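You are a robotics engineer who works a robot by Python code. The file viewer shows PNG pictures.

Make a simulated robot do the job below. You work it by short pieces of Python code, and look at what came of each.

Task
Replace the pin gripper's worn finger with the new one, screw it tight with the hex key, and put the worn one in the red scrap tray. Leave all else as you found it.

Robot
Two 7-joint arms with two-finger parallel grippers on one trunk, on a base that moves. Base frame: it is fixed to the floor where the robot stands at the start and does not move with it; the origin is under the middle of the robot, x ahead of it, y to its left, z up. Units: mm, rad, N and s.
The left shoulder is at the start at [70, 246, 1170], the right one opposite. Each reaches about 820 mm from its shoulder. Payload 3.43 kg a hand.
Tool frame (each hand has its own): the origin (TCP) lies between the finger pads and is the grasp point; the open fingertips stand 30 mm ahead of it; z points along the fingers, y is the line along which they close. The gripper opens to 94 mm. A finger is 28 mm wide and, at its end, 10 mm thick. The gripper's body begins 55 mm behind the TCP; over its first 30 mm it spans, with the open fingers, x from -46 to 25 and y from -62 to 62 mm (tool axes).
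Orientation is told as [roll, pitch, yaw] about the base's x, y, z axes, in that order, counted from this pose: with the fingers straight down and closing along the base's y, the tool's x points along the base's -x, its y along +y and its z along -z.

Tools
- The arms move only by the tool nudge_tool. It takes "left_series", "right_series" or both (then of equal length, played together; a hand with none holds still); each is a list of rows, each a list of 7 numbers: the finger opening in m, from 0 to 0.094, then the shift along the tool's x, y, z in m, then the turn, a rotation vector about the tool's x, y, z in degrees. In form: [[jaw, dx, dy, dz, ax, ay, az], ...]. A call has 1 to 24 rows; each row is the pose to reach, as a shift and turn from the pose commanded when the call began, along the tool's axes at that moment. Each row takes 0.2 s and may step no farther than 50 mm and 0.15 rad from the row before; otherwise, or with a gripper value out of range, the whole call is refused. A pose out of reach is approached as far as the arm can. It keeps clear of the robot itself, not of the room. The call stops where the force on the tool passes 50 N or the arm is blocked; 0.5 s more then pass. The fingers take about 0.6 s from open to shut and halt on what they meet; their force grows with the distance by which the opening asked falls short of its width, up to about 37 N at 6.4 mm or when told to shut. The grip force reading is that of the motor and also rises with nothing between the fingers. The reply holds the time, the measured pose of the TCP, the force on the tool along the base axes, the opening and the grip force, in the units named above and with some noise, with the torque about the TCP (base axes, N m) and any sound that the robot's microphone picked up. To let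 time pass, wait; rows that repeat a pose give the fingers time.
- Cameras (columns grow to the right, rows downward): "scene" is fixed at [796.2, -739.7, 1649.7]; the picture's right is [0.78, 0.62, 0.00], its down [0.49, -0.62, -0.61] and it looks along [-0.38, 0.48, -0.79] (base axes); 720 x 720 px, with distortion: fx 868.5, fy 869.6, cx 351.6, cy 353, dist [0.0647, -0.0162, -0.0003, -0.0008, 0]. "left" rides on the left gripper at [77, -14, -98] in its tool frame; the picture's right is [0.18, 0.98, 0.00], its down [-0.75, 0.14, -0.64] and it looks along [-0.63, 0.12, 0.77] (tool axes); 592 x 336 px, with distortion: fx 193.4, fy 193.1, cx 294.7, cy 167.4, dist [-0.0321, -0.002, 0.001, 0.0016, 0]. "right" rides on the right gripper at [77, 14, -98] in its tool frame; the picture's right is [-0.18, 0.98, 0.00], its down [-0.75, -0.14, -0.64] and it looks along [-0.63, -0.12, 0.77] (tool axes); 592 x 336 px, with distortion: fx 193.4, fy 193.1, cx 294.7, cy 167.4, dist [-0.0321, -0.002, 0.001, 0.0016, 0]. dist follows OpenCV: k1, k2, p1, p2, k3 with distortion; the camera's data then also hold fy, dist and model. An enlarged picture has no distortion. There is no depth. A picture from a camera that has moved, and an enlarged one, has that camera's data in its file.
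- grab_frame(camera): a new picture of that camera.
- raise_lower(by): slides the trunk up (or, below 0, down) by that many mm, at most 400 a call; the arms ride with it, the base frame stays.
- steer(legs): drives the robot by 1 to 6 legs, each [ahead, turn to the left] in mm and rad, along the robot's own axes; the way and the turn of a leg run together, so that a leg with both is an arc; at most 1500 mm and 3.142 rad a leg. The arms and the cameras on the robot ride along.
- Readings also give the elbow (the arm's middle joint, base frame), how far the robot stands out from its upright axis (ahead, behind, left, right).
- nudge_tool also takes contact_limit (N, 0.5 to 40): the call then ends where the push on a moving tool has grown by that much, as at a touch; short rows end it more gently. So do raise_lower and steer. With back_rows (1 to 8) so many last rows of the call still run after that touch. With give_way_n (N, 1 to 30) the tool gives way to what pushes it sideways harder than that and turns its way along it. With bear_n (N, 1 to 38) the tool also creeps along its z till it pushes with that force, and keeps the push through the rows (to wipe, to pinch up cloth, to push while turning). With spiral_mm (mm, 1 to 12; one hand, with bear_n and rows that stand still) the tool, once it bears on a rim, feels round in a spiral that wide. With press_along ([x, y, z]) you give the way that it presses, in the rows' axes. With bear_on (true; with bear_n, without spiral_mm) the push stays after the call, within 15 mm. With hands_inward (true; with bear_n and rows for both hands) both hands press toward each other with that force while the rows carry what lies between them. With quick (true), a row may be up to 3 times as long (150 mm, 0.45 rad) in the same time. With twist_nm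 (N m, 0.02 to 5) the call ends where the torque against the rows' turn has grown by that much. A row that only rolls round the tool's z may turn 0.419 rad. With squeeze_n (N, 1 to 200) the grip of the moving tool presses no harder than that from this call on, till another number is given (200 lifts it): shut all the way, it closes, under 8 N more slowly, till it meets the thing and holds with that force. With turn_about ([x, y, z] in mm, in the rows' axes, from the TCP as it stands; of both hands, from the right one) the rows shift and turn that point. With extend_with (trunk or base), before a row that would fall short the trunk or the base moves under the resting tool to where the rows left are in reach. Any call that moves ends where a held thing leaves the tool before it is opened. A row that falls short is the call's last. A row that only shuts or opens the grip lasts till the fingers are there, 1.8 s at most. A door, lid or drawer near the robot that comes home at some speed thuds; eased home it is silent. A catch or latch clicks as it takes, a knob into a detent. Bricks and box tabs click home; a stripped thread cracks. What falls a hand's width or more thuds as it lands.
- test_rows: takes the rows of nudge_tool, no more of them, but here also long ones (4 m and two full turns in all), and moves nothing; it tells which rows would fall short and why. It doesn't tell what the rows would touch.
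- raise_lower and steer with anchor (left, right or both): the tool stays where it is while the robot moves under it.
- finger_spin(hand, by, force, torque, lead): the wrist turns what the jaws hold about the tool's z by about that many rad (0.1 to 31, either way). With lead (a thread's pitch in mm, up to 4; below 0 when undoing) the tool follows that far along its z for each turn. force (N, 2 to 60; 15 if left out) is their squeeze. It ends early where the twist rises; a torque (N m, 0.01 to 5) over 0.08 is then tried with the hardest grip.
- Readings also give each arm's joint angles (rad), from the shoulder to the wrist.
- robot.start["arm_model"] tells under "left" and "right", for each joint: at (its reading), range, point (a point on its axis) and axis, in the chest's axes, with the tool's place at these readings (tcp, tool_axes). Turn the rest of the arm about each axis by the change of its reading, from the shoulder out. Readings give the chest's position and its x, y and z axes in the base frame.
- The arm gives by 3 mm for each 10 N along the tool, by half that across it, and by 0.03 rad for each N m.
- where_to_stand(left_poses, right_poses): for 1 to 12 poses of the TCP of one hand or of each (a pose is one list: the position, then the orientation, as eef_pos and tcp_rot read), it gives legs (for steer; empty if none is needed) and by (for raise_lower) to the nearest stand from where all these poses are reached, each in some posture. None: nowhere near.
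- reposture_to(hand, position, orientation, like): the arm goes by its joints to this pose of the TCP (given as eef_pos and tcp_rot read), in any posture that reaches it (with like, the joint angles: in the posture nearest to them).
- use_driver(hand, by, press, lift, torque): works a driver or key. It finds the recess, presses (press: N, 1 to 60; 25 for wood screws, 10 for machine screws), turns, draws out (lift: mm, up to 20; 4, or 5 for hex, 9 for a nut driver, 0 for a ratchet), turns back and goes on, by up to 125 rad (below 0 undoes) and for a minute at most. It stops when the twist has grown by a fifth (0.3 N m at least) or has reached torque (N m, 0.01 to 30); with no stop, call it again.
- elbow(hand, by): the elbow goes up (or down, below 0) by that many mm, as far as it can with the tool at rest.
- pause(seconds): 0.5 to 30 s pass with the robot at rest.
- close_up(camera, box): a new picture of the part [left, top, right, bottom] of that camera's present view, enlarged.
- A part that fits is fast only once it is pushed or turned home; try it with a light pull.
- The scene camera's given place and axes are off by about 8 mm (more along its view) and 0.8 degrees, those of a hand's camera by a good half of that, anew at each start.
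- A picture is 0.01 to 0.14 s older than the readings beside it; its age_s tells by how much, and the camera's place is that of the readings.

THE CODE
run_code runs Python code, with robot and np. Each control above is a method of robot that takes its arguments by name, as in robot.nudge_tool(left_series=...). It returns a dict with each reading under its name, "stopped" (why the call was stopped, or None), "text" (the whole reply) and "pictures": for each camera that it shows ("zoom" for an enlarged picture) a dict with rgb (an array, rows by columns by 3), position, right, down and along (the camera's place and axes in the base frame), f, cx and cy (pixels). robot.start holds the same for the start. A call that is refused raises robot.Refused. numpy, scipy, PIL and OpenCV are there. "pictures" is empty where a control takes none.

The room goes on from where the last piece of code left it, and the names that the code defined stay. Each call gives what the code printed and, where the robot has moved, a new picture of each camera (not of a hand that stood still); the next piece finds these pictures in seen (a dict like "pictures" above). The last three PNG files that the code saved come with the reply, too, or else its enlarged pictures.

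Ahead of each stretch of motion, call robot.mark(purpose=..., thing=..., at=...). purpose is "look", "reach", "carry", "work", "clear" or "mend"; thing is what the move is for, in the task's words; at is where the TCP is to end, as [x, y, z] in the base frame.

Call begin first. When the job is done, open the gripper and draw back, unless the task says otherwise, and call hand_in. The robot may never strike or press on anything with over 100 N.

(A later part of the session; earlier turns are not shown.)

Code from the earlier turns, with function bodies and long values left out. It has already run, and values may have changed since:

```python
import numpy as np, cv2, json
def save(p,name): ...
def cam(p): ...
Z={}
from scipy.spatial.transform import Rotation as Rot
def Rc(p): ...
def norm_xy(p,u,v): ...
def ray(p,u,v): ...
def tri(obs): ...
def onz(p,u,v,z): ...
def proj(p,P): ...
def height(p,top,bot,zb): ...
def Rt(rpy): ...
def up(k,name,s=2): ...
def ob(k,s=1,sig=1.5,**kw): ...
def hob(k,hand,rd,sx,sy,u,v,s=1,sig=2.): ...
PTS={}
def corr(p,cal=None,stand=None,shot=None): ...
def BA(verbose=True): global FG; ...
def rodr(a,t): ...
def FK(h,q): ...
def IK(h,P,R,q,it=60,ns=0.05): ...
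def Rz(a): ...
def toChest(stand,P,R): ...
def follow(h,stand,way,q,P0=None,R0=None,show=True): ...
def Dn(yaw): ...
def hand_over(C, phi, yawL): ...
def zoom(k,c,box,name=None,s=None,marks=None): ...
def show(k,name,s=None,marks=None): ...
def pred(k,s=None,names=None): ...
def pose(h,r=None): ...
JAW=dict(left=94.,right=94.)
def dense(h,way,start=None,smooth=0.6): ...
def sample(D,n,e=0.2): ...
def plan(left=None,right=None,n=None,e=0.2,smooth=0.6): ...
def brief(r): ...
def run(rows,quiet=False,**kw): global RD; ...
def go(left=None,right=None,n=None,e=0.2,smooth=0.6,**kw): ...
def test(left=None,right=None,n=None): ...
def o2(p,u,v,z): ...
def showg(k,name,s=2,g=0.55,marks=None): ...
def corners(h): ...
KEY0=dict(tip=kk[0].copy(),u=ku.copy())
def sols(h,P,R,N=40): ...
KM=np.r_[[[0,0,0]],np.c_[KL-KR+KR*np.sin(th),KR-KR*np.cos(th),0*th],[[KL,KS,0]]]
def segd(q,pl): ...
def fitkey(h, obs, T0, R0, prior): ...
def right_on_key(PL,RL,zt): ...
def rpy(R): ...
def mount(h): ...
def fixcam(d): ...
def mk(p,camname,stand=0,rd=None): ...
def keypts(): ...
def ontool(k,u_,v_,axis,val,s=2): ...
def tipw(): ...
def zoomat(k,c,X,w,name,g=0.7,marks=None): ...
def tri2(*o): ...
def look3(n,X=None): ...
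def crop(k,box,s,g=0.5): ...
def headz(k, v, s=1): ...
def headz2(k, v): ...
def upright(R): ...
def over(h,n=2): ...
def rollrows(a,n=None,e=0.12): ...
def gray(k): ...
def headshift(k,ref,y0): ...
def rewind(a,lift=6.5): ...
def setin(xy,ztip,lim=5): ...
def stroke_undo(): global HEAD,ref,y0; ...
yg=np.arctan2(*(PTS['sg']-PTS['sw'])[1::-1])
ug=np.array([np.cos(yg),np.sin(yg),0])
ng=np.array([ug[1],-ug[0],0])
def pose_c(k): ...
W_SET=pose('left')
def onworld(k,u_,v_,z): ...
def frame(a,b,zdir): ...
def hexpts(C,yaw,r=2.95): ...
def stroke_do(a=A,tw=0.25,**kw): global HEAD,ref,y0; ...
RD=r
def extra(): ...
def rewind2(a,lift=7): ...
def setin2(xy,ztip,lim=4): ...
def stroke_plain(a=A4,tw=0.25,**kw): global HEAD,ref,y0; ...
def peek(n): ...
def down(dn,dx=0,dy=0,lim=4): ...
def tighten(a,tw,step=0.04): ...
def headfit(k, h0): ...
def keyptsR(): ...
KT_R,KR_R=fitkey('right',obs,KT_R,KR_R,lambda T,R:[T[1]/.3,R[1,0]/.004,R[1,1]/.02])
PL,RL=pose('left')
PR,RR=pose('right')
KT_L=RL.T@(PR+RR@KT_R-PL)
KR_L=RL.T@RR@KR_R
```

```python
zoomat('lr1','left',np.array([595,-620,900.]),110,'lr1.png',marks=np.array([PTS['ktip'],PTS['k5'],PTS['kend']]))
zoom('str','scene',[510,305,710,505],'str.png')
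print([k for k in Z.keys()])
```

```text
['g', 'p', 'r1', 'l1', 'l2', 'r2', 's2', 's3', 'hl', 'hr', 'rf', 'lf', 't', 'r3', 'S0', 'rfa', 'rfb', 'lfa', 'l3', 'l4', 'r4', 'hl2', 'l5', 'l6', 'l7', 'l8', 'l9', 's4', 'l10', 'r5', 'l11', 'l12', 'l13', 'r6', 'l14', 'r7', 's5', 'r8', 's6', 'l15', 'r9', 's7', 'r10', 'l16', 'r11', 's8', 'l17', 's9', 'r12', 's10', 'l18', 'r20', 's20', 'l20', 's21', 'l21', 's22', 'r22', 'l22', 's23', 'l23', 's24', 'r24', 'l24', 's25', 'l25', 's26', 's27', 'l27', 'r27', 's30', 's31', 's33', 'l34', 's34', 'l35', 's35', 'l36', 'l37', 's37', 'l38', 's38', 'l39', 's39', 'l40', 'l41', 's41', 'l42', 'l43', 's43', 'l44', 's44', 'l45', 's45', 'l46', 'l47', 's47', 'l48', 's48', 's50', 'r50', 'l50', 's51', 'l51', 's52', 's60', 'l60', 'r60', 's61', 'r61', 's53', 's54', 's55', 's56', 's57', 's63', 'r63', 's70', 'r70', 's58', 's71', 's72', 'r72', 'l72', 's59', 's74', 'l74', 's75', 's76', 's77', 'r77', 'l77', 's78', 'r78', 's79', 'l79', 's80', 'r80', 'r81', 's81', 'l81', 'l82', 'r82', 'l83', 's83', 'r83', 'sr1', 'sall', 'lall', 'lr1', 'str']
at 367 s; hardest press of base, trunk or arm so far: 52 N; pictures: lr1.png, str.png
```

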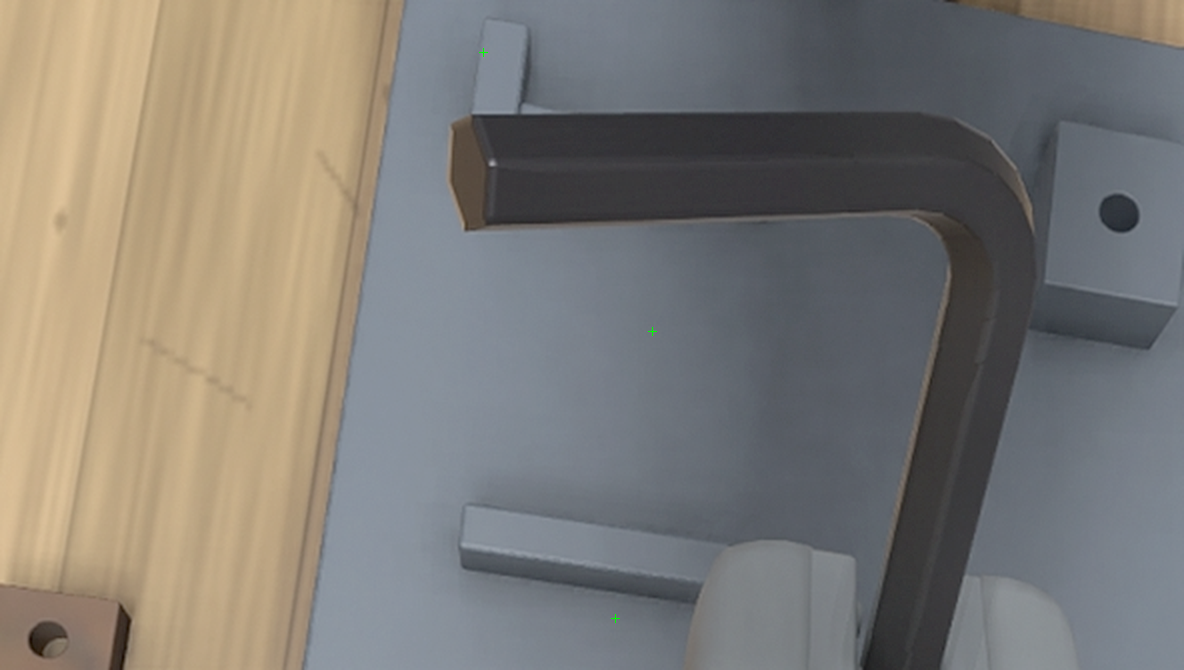

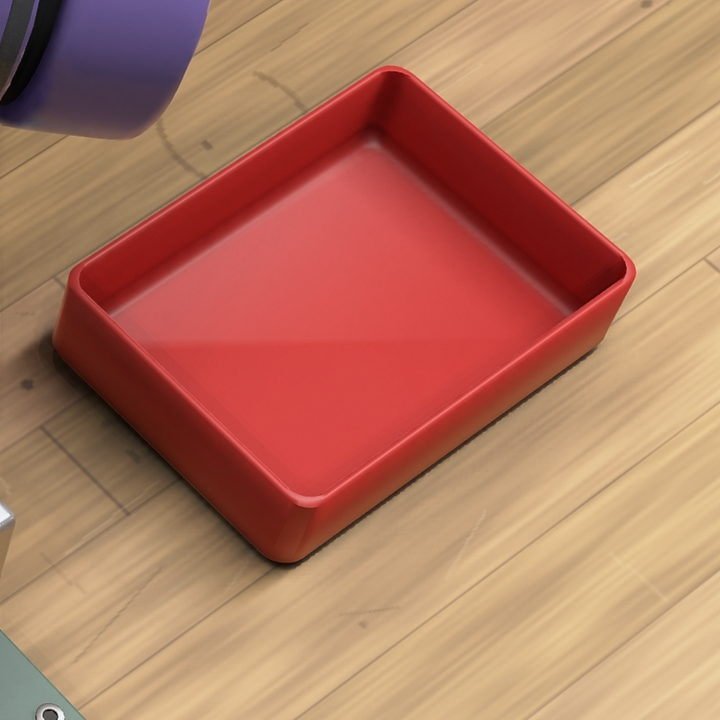

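```python
mk_=np.array([PTS['ktip'],PTS['k5'],PTS['kend']])
for k in ['p','r1','l1','l2','r2','l3','l4','l5','l6']:
    print(k,Z[k]['cam'],Z[k]['position'],Z[k]['f'])
showg('l2','a1.png',2,0.7,mk_);showg('r2','a2.png',2,0.7,mk_);showg('l4','a3.png',2,0.7,mk_)
```

```text
p scene [ 796.2 -739.7 1649.7] 3495.7
r1 right [ 253.41 -470.92 1287.11] 800.2
l1 left [ 409.04  -75.13 1259.01] 479.4
l2 left [ 409.04  -75.13 1259.01] 446.9
r2 right [ 253.41 -470.92 1287.11] 1020.4
l3 left [ 564.53 -559.39 1259.  ] 724.9
l4 left [ 564.53 -559.39 1259.  ] 588.1
l5 left [ 583.62 -683.5  1067.99] 358.3
l6 left [ 583.62 -683.5  1067.99] 1067.5
at 367 s; hardest press of base, trunk or arm so far: 52 N; pictures: a1.png, a2.png, a3.png
```

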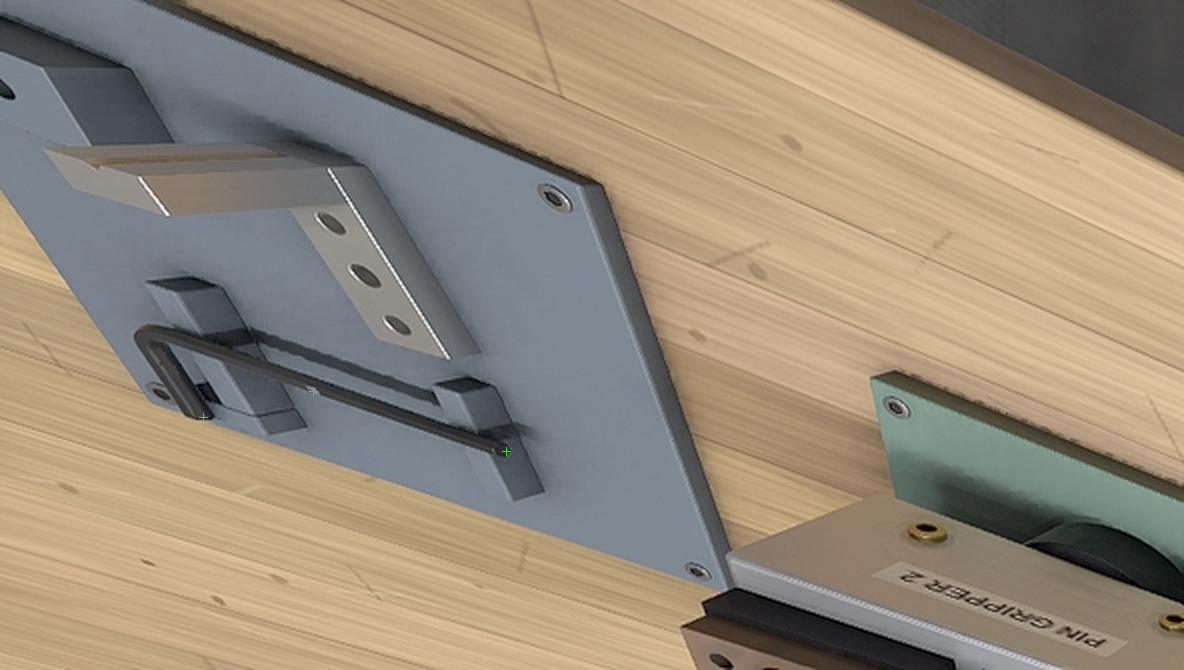

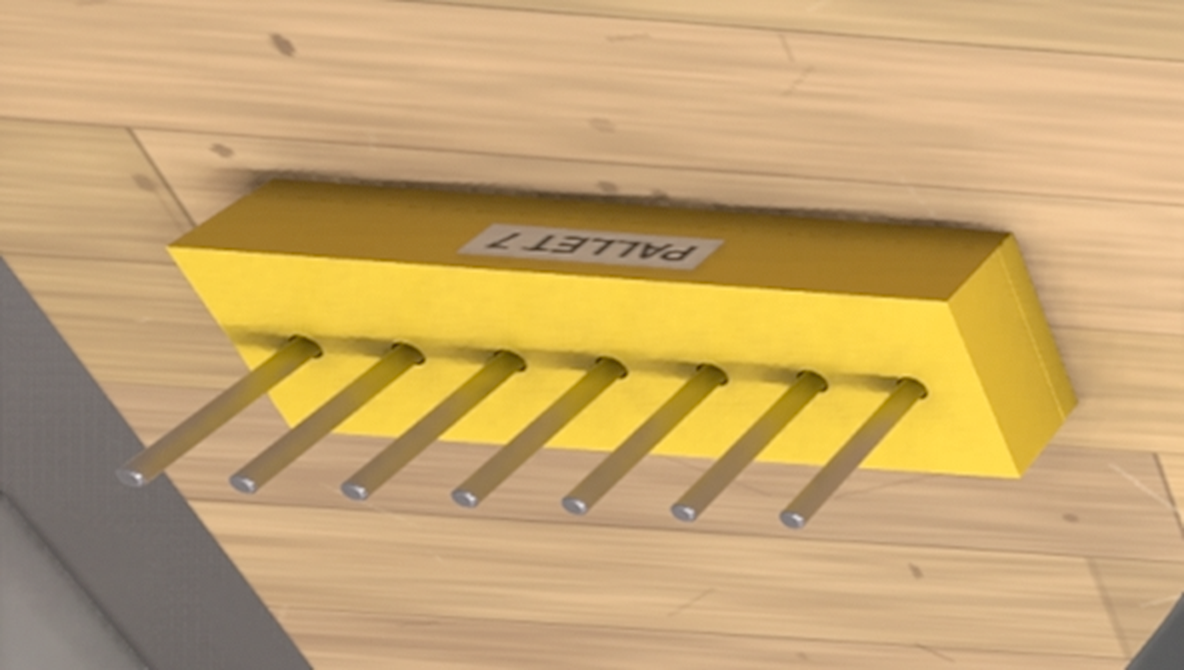

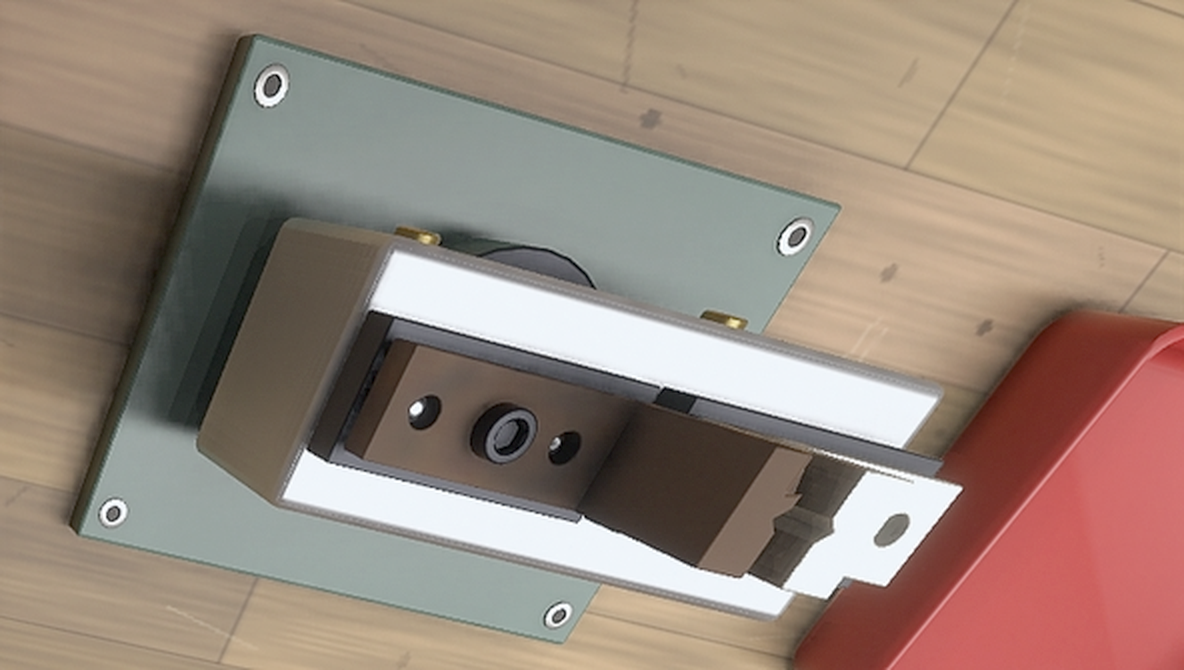

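```python
PL,RL=pose('left');PR,RR=pose('right')
yk=1.291;uk=np.array([np.cos(yk),np.sin(yk),0]);nk=np.array([np.sin(yk),-np.cos(yk),0])
RK=Dn(yk)
tipT=np.array([600.4,-574.1,902.6])
PK=tipT-RK@KT_L
print('PK',PK, (KM@KR_L.T+KT_L)@RK.T+PK)
REND=np.array([480,-870,1170.]);RRE=Dn(-0.267)
def slerp(Ra,Rb,t): return Ra@Rot.from_rotvec(Rot.from_matrix(Ra.T@Rb).as_rotvec()*t).as_matrix()
wr=[(PR-RR[:,2]*45+np.array([-10,-30,0]),slerp(RR,RRE,0.15),45),(REND,RRE,90)]
wl=[(PK+np.array([3,14,85]),slerp(RL,RK,0.92),0),(PK+np.array([0,0,45]),RK,0),(PK+np.array([0,0,14]),RK,0)]
Dr=dense('right',wr);Dl=dense('left',wl,smooth=0.5)
print(len(Dr)/40,len(Dl)/40)
rr=sample(Dr,13,0.25);ll=sample(Dl,14,0.25)
st=4
z0=[0.0,0,0,0,0,0,0]
ll=[z0]*st+ll; rr=rr+[rr[-1]]*(len(ll)-len(rr))
rows=dict(left_series=ll,right_series=rr)
print(robot.test_rows(**rows)['text'])
def rowpose(P,R,row): return P+R@np.array(row[1:4])*1000,R@Rot.from_rotvec(np.radians(row[4:7])).as_matrix()
def hull(h,j):
    s=-1 if h=='left' else 1
    pts=[[x,y,z] for x in(-14,14) for y in(-j/2-12,j/2+12) for z in(30,0,-30)]+[[x,y,z] for x in(-46,0,25) for y in(-62,0,62) for z in(-55,-85,-130)]+[[77+dx,14*s+dy,-98+dz] for dx in(-20,25) for dy in(-25,25) for dz in(-30,10)]+[[x,y,z] for x in(-45,45) for y in(-45,45) for z in(-170,-220,-270)]
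    return np.array(pts,float)
for a,b in zip(ll,rr):
    Pa,Ra=rowpose(PL,RL,a);Pb,Rb=rowpose(PR,RR,b)
    A=np.r_[hull('left',4),KM@KR_L.T+KT_L]@Ra.T+Pa;B=hull('right',b[0]*1000)@Rb.T+Pb
    print(Pa.round(0),Pb.round(0),np.linalg.norm(A[:,None]-B[None],axis=2).min().round(0),'keytip',(Ra@KT_L+Pa).round(0))
```

```text
PK [ 587.64 -617.33  919.5 ] [[ 600.4  -574.1   902.6 ]
 [ 576.93 -653.4   902.48]
 [ 576.55 -655.38  902.59]
 [ 576.57 -657.36  902.91]
 [ 576.97 -659.27  903.45]
 [ 577.75 -660.98  904.15]
 [ 578.87 -662.43  905.  ]
 [ 580.26 -663.54  905.95]
 [ 581.86 -664.25  906.95]
 [ 602.47 -670.37  919.3 ]]
6.8 6.95
every row is in reach
[ 603. -492. 1092.] [ 576. -572. 1157.] 40.0 keytip [ 608. -476. 1047.]
[ 603. -492. 1092.] [ 571. -585. 1164.] 48.0 keytip [ 608. -476. 1047.]
[ 603. -492. 1092.] [ 564. -607. 1175.] 66.0 keytip [ 608. -476. 1047.]
[ 603. -492. 1092.] [ 554. -636. 1183.] 89.0 keytip [ 608. -476. 1047.]
[ 603. -494. 1090.] [ 544. -667. 1185.] 111.0 keytip [ 608. -477. 1045.]
[ 602. -500. 1086.] [ 534. -699. 1183.] 133.0 keytip [ 608. -481. 1042.]
[ 601. -510. 1078.] [ 524. -731. 1180.] 154.0 keytip [ 608. -488. 1035.]
[ 600. -523. 1068.] [ 514. -763. 1178.] 173.0 keytip [ 607. -498. 1027.]
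[ 598. -536. 1057.] [ 504. -794. 1176.] 178.0 keytip [ 607. -507. 1020.]
[ 597. -550. 1047.] [ 494. -826. 1173.] 184.0 keytip [ 606. -518. 1012.]
[ 595. -563. 1036.] [ 486. -850. 1171.] 184.0 keytip [ 606. -528. 1005.]
[ 594. -577. 1025.] [ 482. -865. 1170.] 175.0 keytip [ 605. -539.  998.]
[ 592. -590. 1014.] [ 480. -870. 1170.] 158.0 keytip [ 604. -550.  990.]
[ 590. -603.  998.] [ 480. -870. 1170.] 139.0 keytip [ 603. -561.  978.]
[ 589. -612.  974.] [ 480. -870. 1170.] 128.0 keytip [ 601. -569.  956.]
[ 588. -616.  952.] [ 480. -870. 1170.] 131.0 keytip [ 601. -573.  935.]
[ 588. -617.  938.] [ 480. -870. 1170.] 136.0 keytip [ 600. -574.  921.]
[ 588. -617.  933.] [ 480. -870. 1170.] 138.0 keytip [ 600. -574.  917.]
at 367 s; hardest press of base, trunk or arm so far: 52 N; pictures: scene
```

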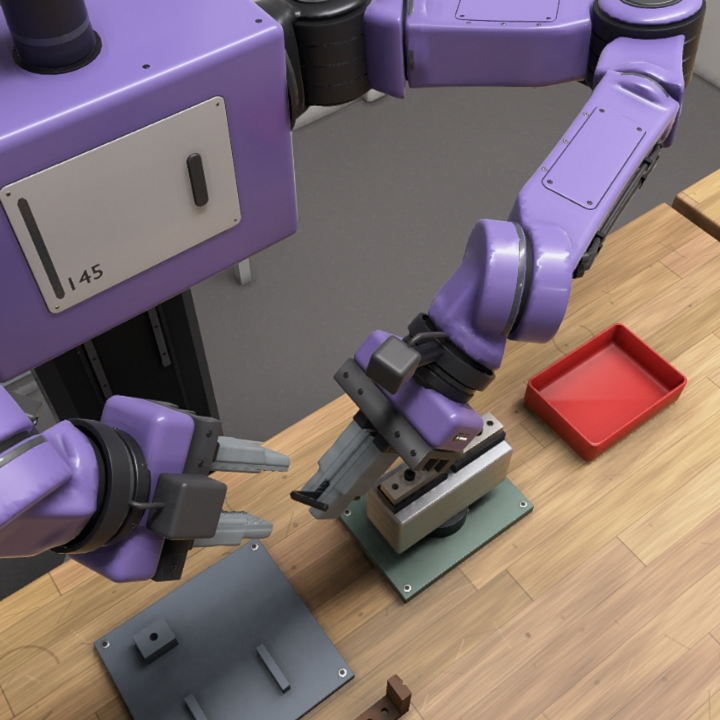

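```python
robot.mark(purpose='carry',thing='hex key',at=[float(x) for x in PK])
run(rows)
zoomat('lk1','left',PK+np.array([0,-15,-15]),260,'lk1.png',marks=np.r_[keypts()[[0,1,-2,-1]],mk_])
zoomat('sk1','scene',np.array([595,-620,900.]),200,'sk1.png',marks=np.r_[keypts()[[0,1,-2,-1]],mk_])
print(keypts()[[0,1,-2,-1]])
```

```text
left [589.7, -617.3, 934.6] [-0.003, 0.003, 1.291] F [-0.7, -0.5, 0.9] T [0.03, 0.01, 0.01] w 4.4 36.8 q [1.84, -0.143, 1.15, 1.319, 1.555, 1.435, -0.66]
right [480.6, -871.0, 1169.4] [-0.005, -0.002, -0.266] F [-0.8, -1.1, -0.4] T [0.02, 0.02, 0.01] w 89.6 0.1 q [2.592, 1.36, 1.016, 1.874, -0.246, -2.522, 1.517]
t 371.1 chest [190.7, -379.2, 1165.7] stopped: None ["left joints allow a turn about the tool's z of: [2.269, -3.665]", "right joints allow a turn about the tool's z of: [1.571, -4.712]", 'hardest press of base, trunk or arm so far: 52 N', 'stops so far: 1']
[[ 602.5  -574.13  917.57]
 [ 579.03 -653.43  917.69]
 [ 583.95 -664.27  922.21]
 [ 604.54 -670.34  934.63]]
at 371 s; hardest press of base, trunk or arm so far: 52 N; pictures: scene, right, left, lk1.png, sk1.png
```

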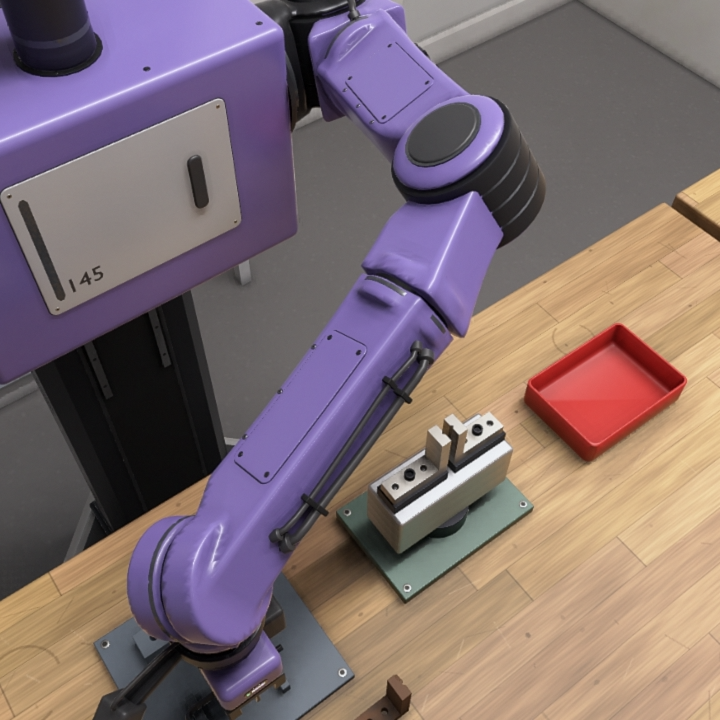

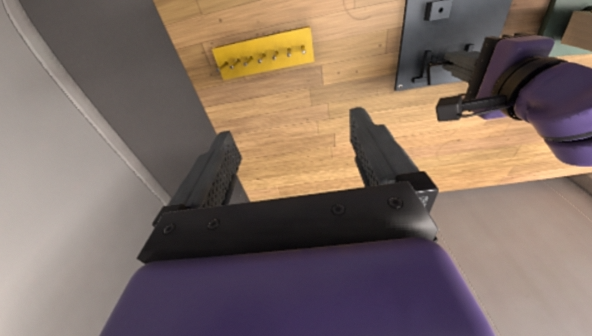

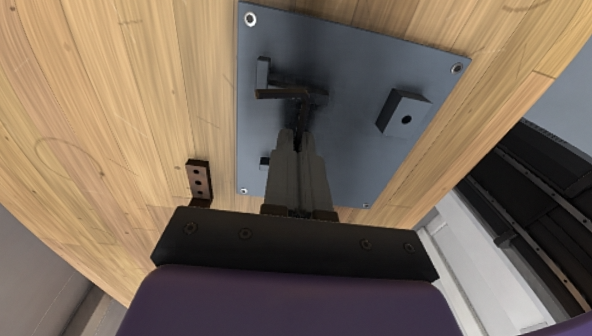

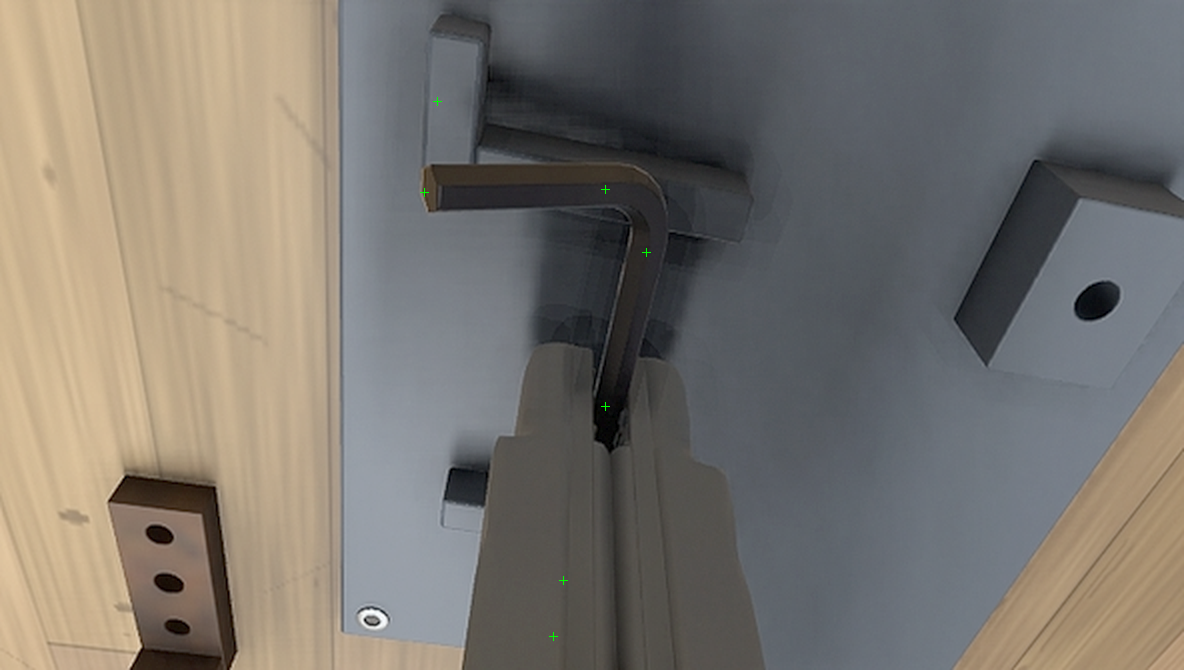

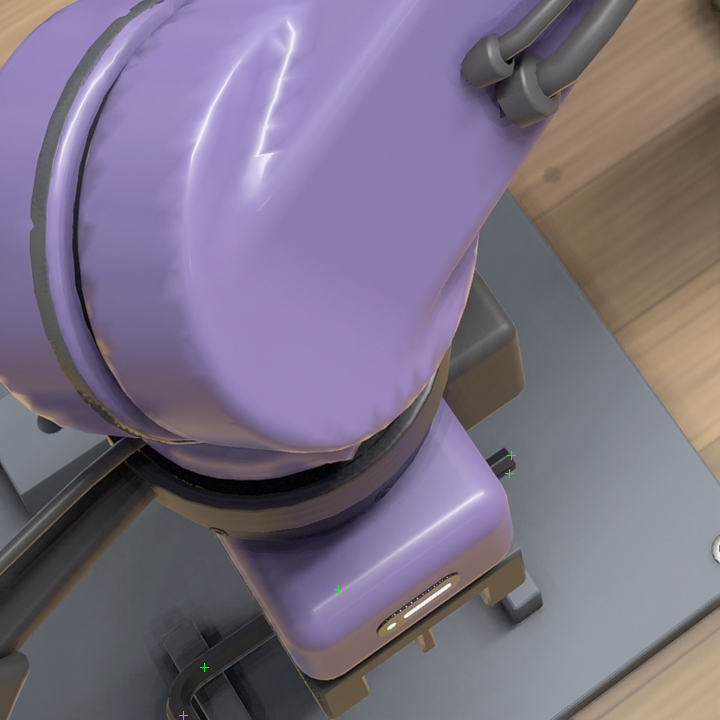

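```python
P,R=pose('left')
go(left=[(np.array([588.8,-617.3,918.2]),RK,0)],n=6,e=0.25,contact_limit=3)
zoomat('lk2','left',PK+np.array([0,-15,-15]),260,'lk2.png',marks=np.r_[keypts()[[0,1,-2,-1]],mk_])
print(keypts()[[0,1,-2,-1]])
```

```text
left [588.1, -617.4, 921.4] [-0.003, 0.003, 1.293] F [-0.7, -0.1, 0.2] T [0.07, -0.01, -0.02] w 4.4 37.1 q [1.815, -0.152, 1.138, 1.311, 1.545, 1.414, -0.648]
right [480.4, -870.9, 1169.4] [-0.005, -0.002, -0.266] F [-0.6, -0.7, 0.7] T [-0.03, -0.02, 0.01] w 89.6 0.1 q [2.592, 1.36, 1.016, 1.874, -0.246, -2.522, 1.517]
t 372.9 chest [190.5, -379.1, 1165.6] stopped: stopped in row 6 (left hand): the force on the tool changed by as much as was asked; the commanded pose now lies on the row's line, as far along as the tool got ["left joints allow a turn about the tool's z of: [2.269, -3.665]", 'hardest press of base, trunk or arm so far: 52 N', 'stops so far: 1', "stopped in row 6 (left hand): the force on the tool changed by as much as was asked; the commanded pose now lies on the row's line, as far along as the tool got"]
[[ 600.81 -574.21  904.37]
 [ 577.5  -653.55  904.49]
 [ 582.44 -664.38  909.01]
 [ 603.05 -670.41  921.43]]
at 373 s; hardest press of base, trunk or arm so far: 52 N; pictures: scene, left, lk2.png
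```

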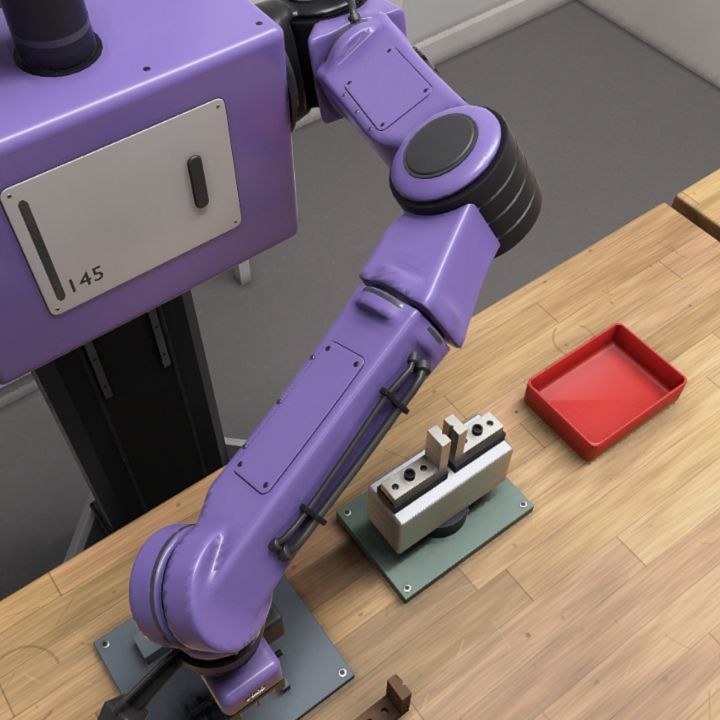

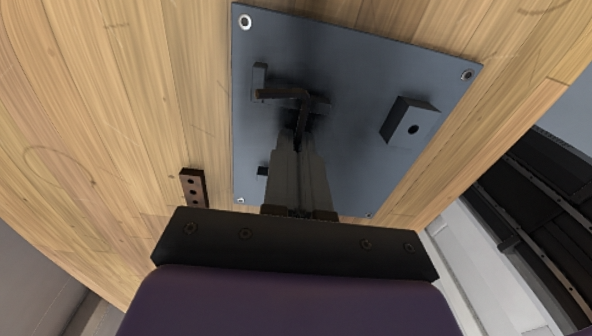

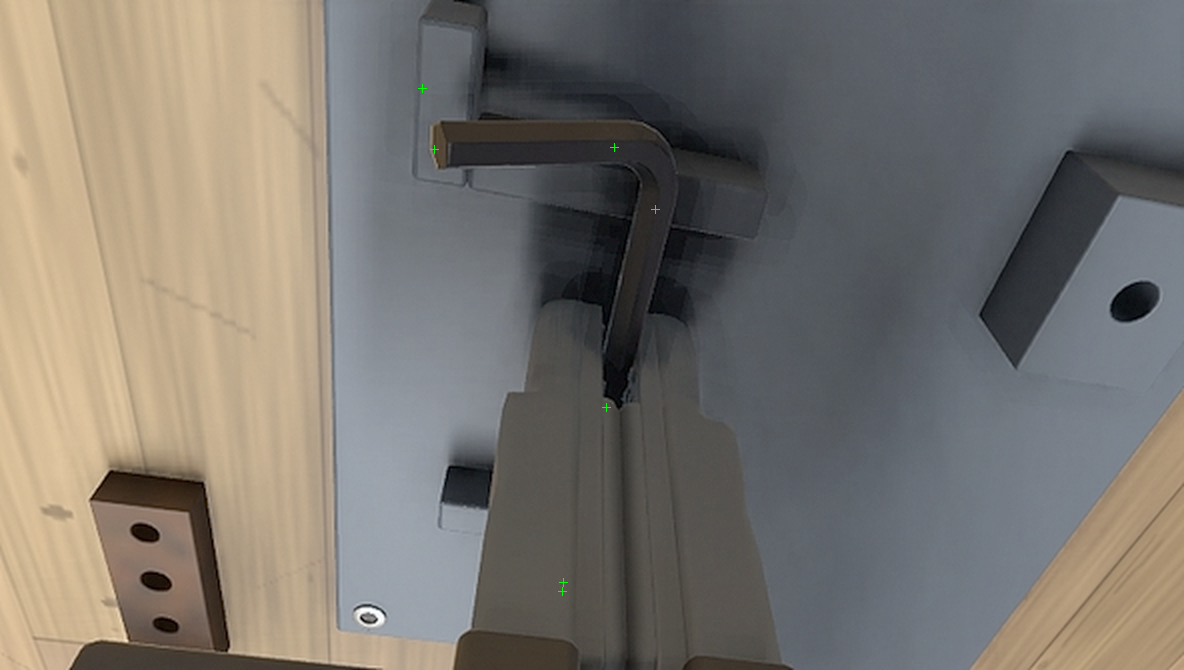

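```python
robot.mark(purpose='clear',thing='hex key',at=[588.,-617.,921.])
run(dict(left_series=[[j/1000,0,0,0,0,0,0] for j in (7.5,10.6,14,20)]))
zoomat('lk3','left',PK+np.array([0,-15,-15]),260,'lk3.png',marks=mk_)
zoomat('rk3','right',PK+np.array([0,-15,-15]),100,'rk3.png',marks=mk_)
```

```text
left [589.3, -619.2, 920.6] [-0.001, 0.001, 1.291] F [-0.2, 0.0, 0.0] T [0.02, 0.0, 0.01] w 20.3 0.1 q [1.813, -0.154, 1.136, 1.307, 1.545, 1.417, -0.653]
right [480.5, -871.1, 1169.4] [-0.005, -0.002, -0.266] F [0.4, 0.5, 0.6] T [0.03, -0.01, 0.0] w 89.6 0.1 q [2.592, 1.36, 1.016, 1.874, -0.246, -2.522, 1.517]
t 373.9 chest [190.6, -379.2, 1165.7] stopped: None ["left joints allow a turn about the tool's z of: [2.269, -3.665]", 'hardest press of base, trunk or arm so far: 52 N', 'stops so far: 1']
at 374 s; hardest press of base, trunk or arm so far: 52 N; pictures: scene, left, lk3.png, rk3.png
```

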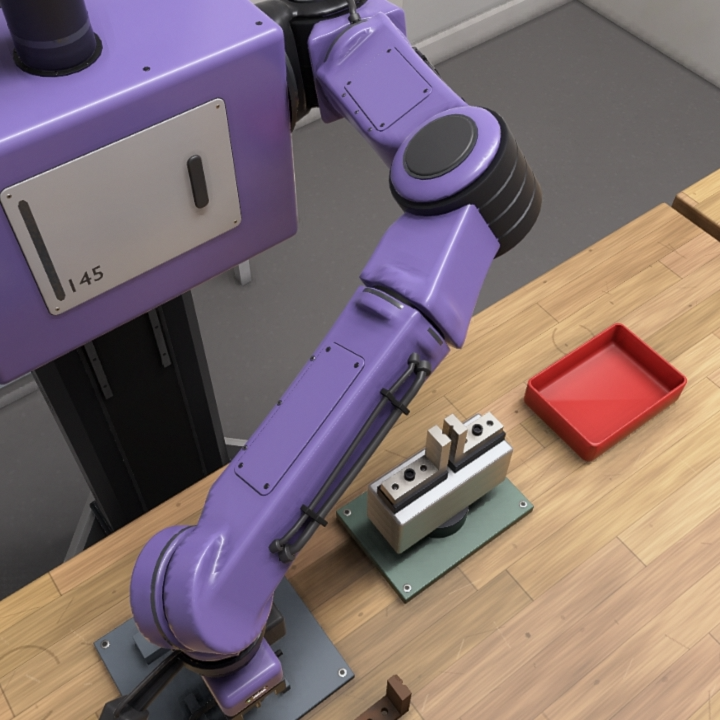

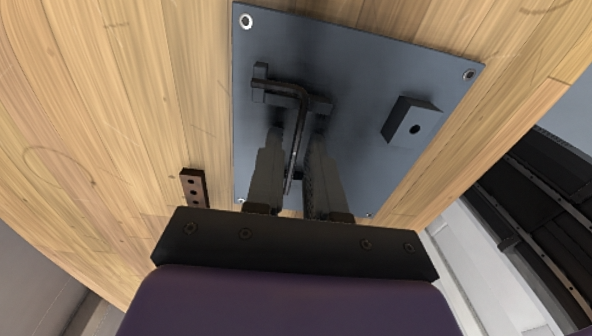

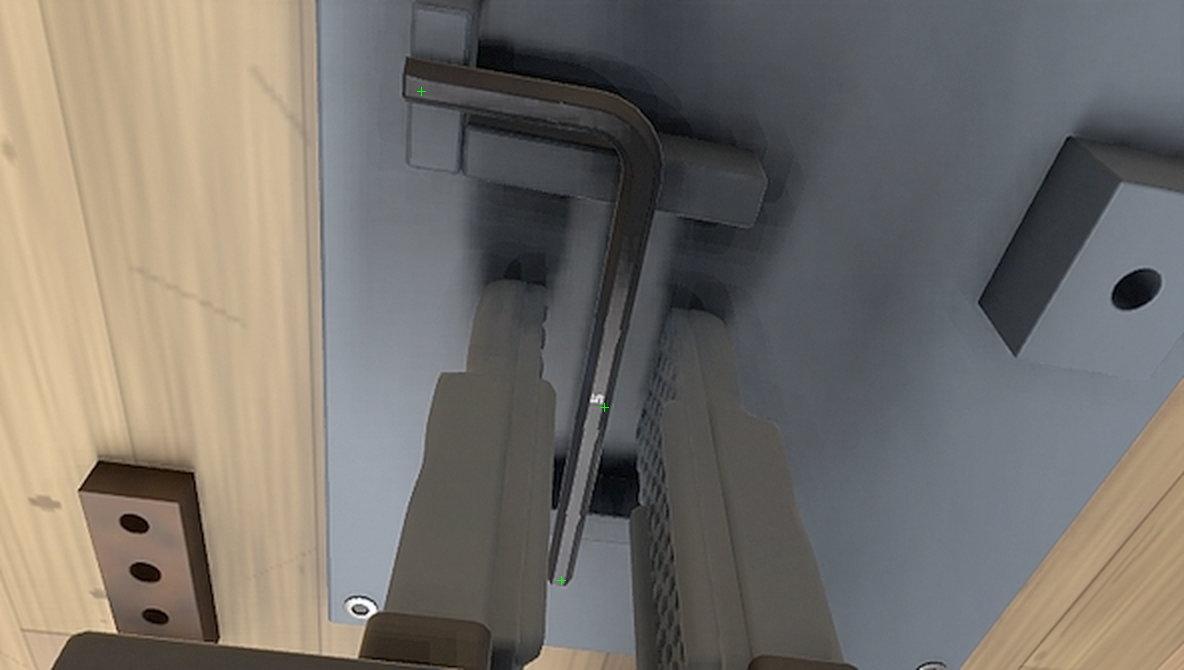

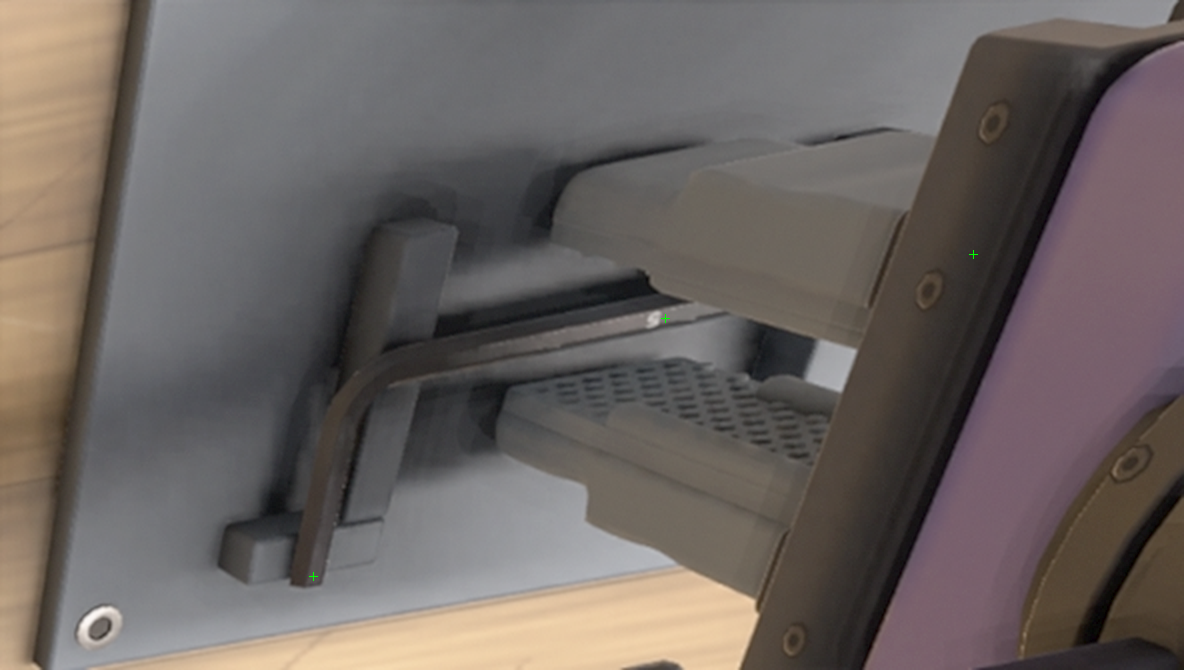

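```python
W0=W_SET[0]
mw=np.array([W0+[0,0,14.5],W0+[0,0,-26]-ug*16,W0+[0,0,-26]-ug*32])
zoomat('lw','left',W0+np.array([0,-10,-15]),130,'lw.png',marks=mw)
zoomat('sw_','scene',W0+np.array([0,-10,-15]),130,'sw.png',marks=mw)
# tray from the scene zoom
p=corr(Z['str'])
for z in (905,910,915):
    C=np.array([onz(p,u,v,z) for u,v in [(62,272),(395,58),(645,268),(305,516)]])
    print(z,C.round(0).tolist(),C.mean(0).round(1))
print(onz(p,288,566,880),onz(p,50,345,880),onz(p,602,345,880))
```

```text
905 [[620.0, -200.0, 905.0], [659.0, -66.0, 905.0], [755.0, -93.0, 905.0], [717.0, -230.0, 905.0]] [ 687.9 -147.1  905. ]
910 [[621.0, -203.0, 910.0], [660.0, -71.0, 910.0], [755.0, -97.0, 910.0], [717.0, -233.0, 910.0]] [ 688.7 -151.   910. ]
915 [[623.0, -207.0, 915.0], [661.0, -75.0, 915.0], [756.0, -101.0, 915.0], [718.0, -236.0, 915.0]] [ 689.4 -154.9  915. ]
[ 718.11 -230.75  880.  ] [ 625.26 -207.13  880.  ] [ 755.42 -105.8   880.  ]
at 374 s; hardest press of base, trunk or arm so far: 52 N; pictures: lw.png, sw.png
```

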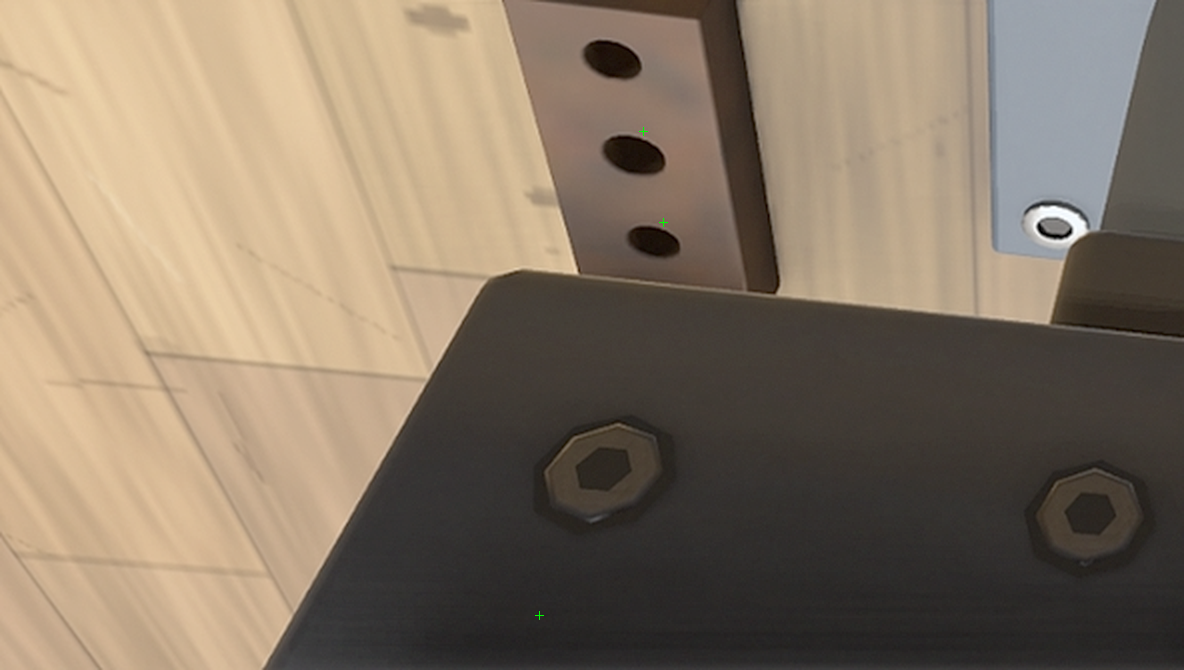

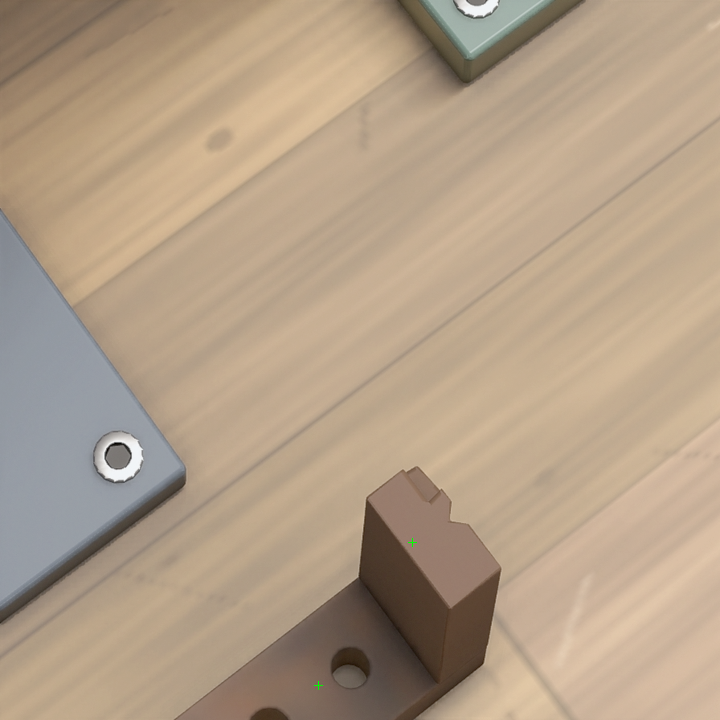

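```python
P,R=pose('left');RW=W_SET[1]
WG=np.array([700.9,-544.8,916.5])
wl=[(P+[0,0,42],R,20),(P+[14,9,72],R,26),(WG+[-14,-9,78],RW,36),(WG+[0,0,50],RW,36),(WG,RW,36)]
rowsW=plan(left=wl,n=14,e=0.22,smooth=0.4)
print(robot.test_rows(**rowsW)['text'])
for a in rowsW['left_series']: print(rowpose(P,R,a)[0].round(1),round(a[0]*1000,1))
TC=np.array([689,-153,0.]);TP=TC+ug*20+np.array([0,0,920.])
def big(h,way):
    P,R=pose(h);return [[j/1000]+list(R.T@(Q-P)/1000)+list(np.degrees(Rot.from_matrix(R.T@S).as_rotvec())) for Q,S,j in way]
way=[(P+[0,0,70],R,20),(WG+[0,0,70],RW,36),(WG,RW,36),(WG+[15,10,70],RW,20),(np.array([765,-400,1020.]),RW,20),(np.array([760,-280,1020.]),RW,20),(TP+[0,0,80],RW,20),(TP,RW,20)]
print(robot.test_rows(left_series=[[float(x) for x in r] for r in big('left',way)])['text'])
print(TP)
```

```text
every row is in reach
[ 589.3 -619.2  924.4] 20.0
[ 589.6 -619.   935.9] 20.1
[ 591.2 -618.   954.6] 20.8
[ 597.7 -613.8  975.2] 23.1
[ 610.5 -605.3  988.4] 26.2
[ 628.2 -593.4  992.8] 28.9
[ 647.6 -580.3  993.6] 31.3
[ 666.8 -567.4  993.2] 33.5
[ 683.7 -556.1  987.8] 35.2
[ 694.9 -548.7  972.7] 35.9
[ 699.9 -545.5  951.2] 36.0
[ 700.8 -544.9  932.1] 36.0
[ 700.9 -544.8  920.4] 36.0
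[ 700.9 -544.8  916.5] 36.0
every row is in reach
[ 694.49 -133.77  920.  ]
at 374 s; hardest press of base, trunk or arm so far: 52 N; pictures: scene
```

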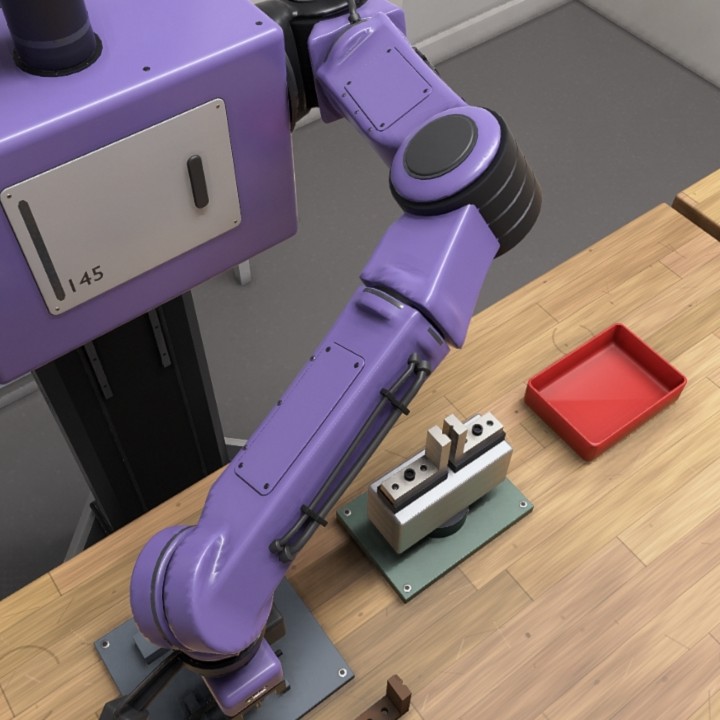

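```python
robot.mark(purpose='reach',thing='worn finger',at=[float(x) for x in WG])
run(rowsW)
zoomat('lw2','left',WG+np.array([0,-10,-10]),220,'lw2.png')
zoomat('sk2','scene',np.array([595,-620,900.]),200,'sk2.png',marks=mk_)
```

```text
left [700.1, -542.9, 917.2] [0.004, 0.0, 1.296] F [-1.0, 0.3, -0.1] T [-0.02, -0.02, 0.02] w 36.0 0.2 q [1.787, 0.065, 1.084, 1.246, 1.538, 1.438, -0.934]
right [480.6, -870.9, 1169.5] [-0.005, -0.002, -0.266] F [-0.1, 0.0, 0.6] T [0.03, 0.01, -0.01] w 89.6 0.0 q [2.592, 1.36, 1.016, 1.874, -0.246, -2.522, 1.517]
t 377.0 chest [190.6, -379.1, 1165.7] stopped: None ["left joints allow a turn about the tool's z of: [1.92, -3.84]", 'hardest press of base, trunk or arm so far: 52 N', 'stops so far: 1']
at 377 s; hardest press of base, trunk or arm so far: 52 N; pictures: scene, left, lw2.png, sk2.png
```

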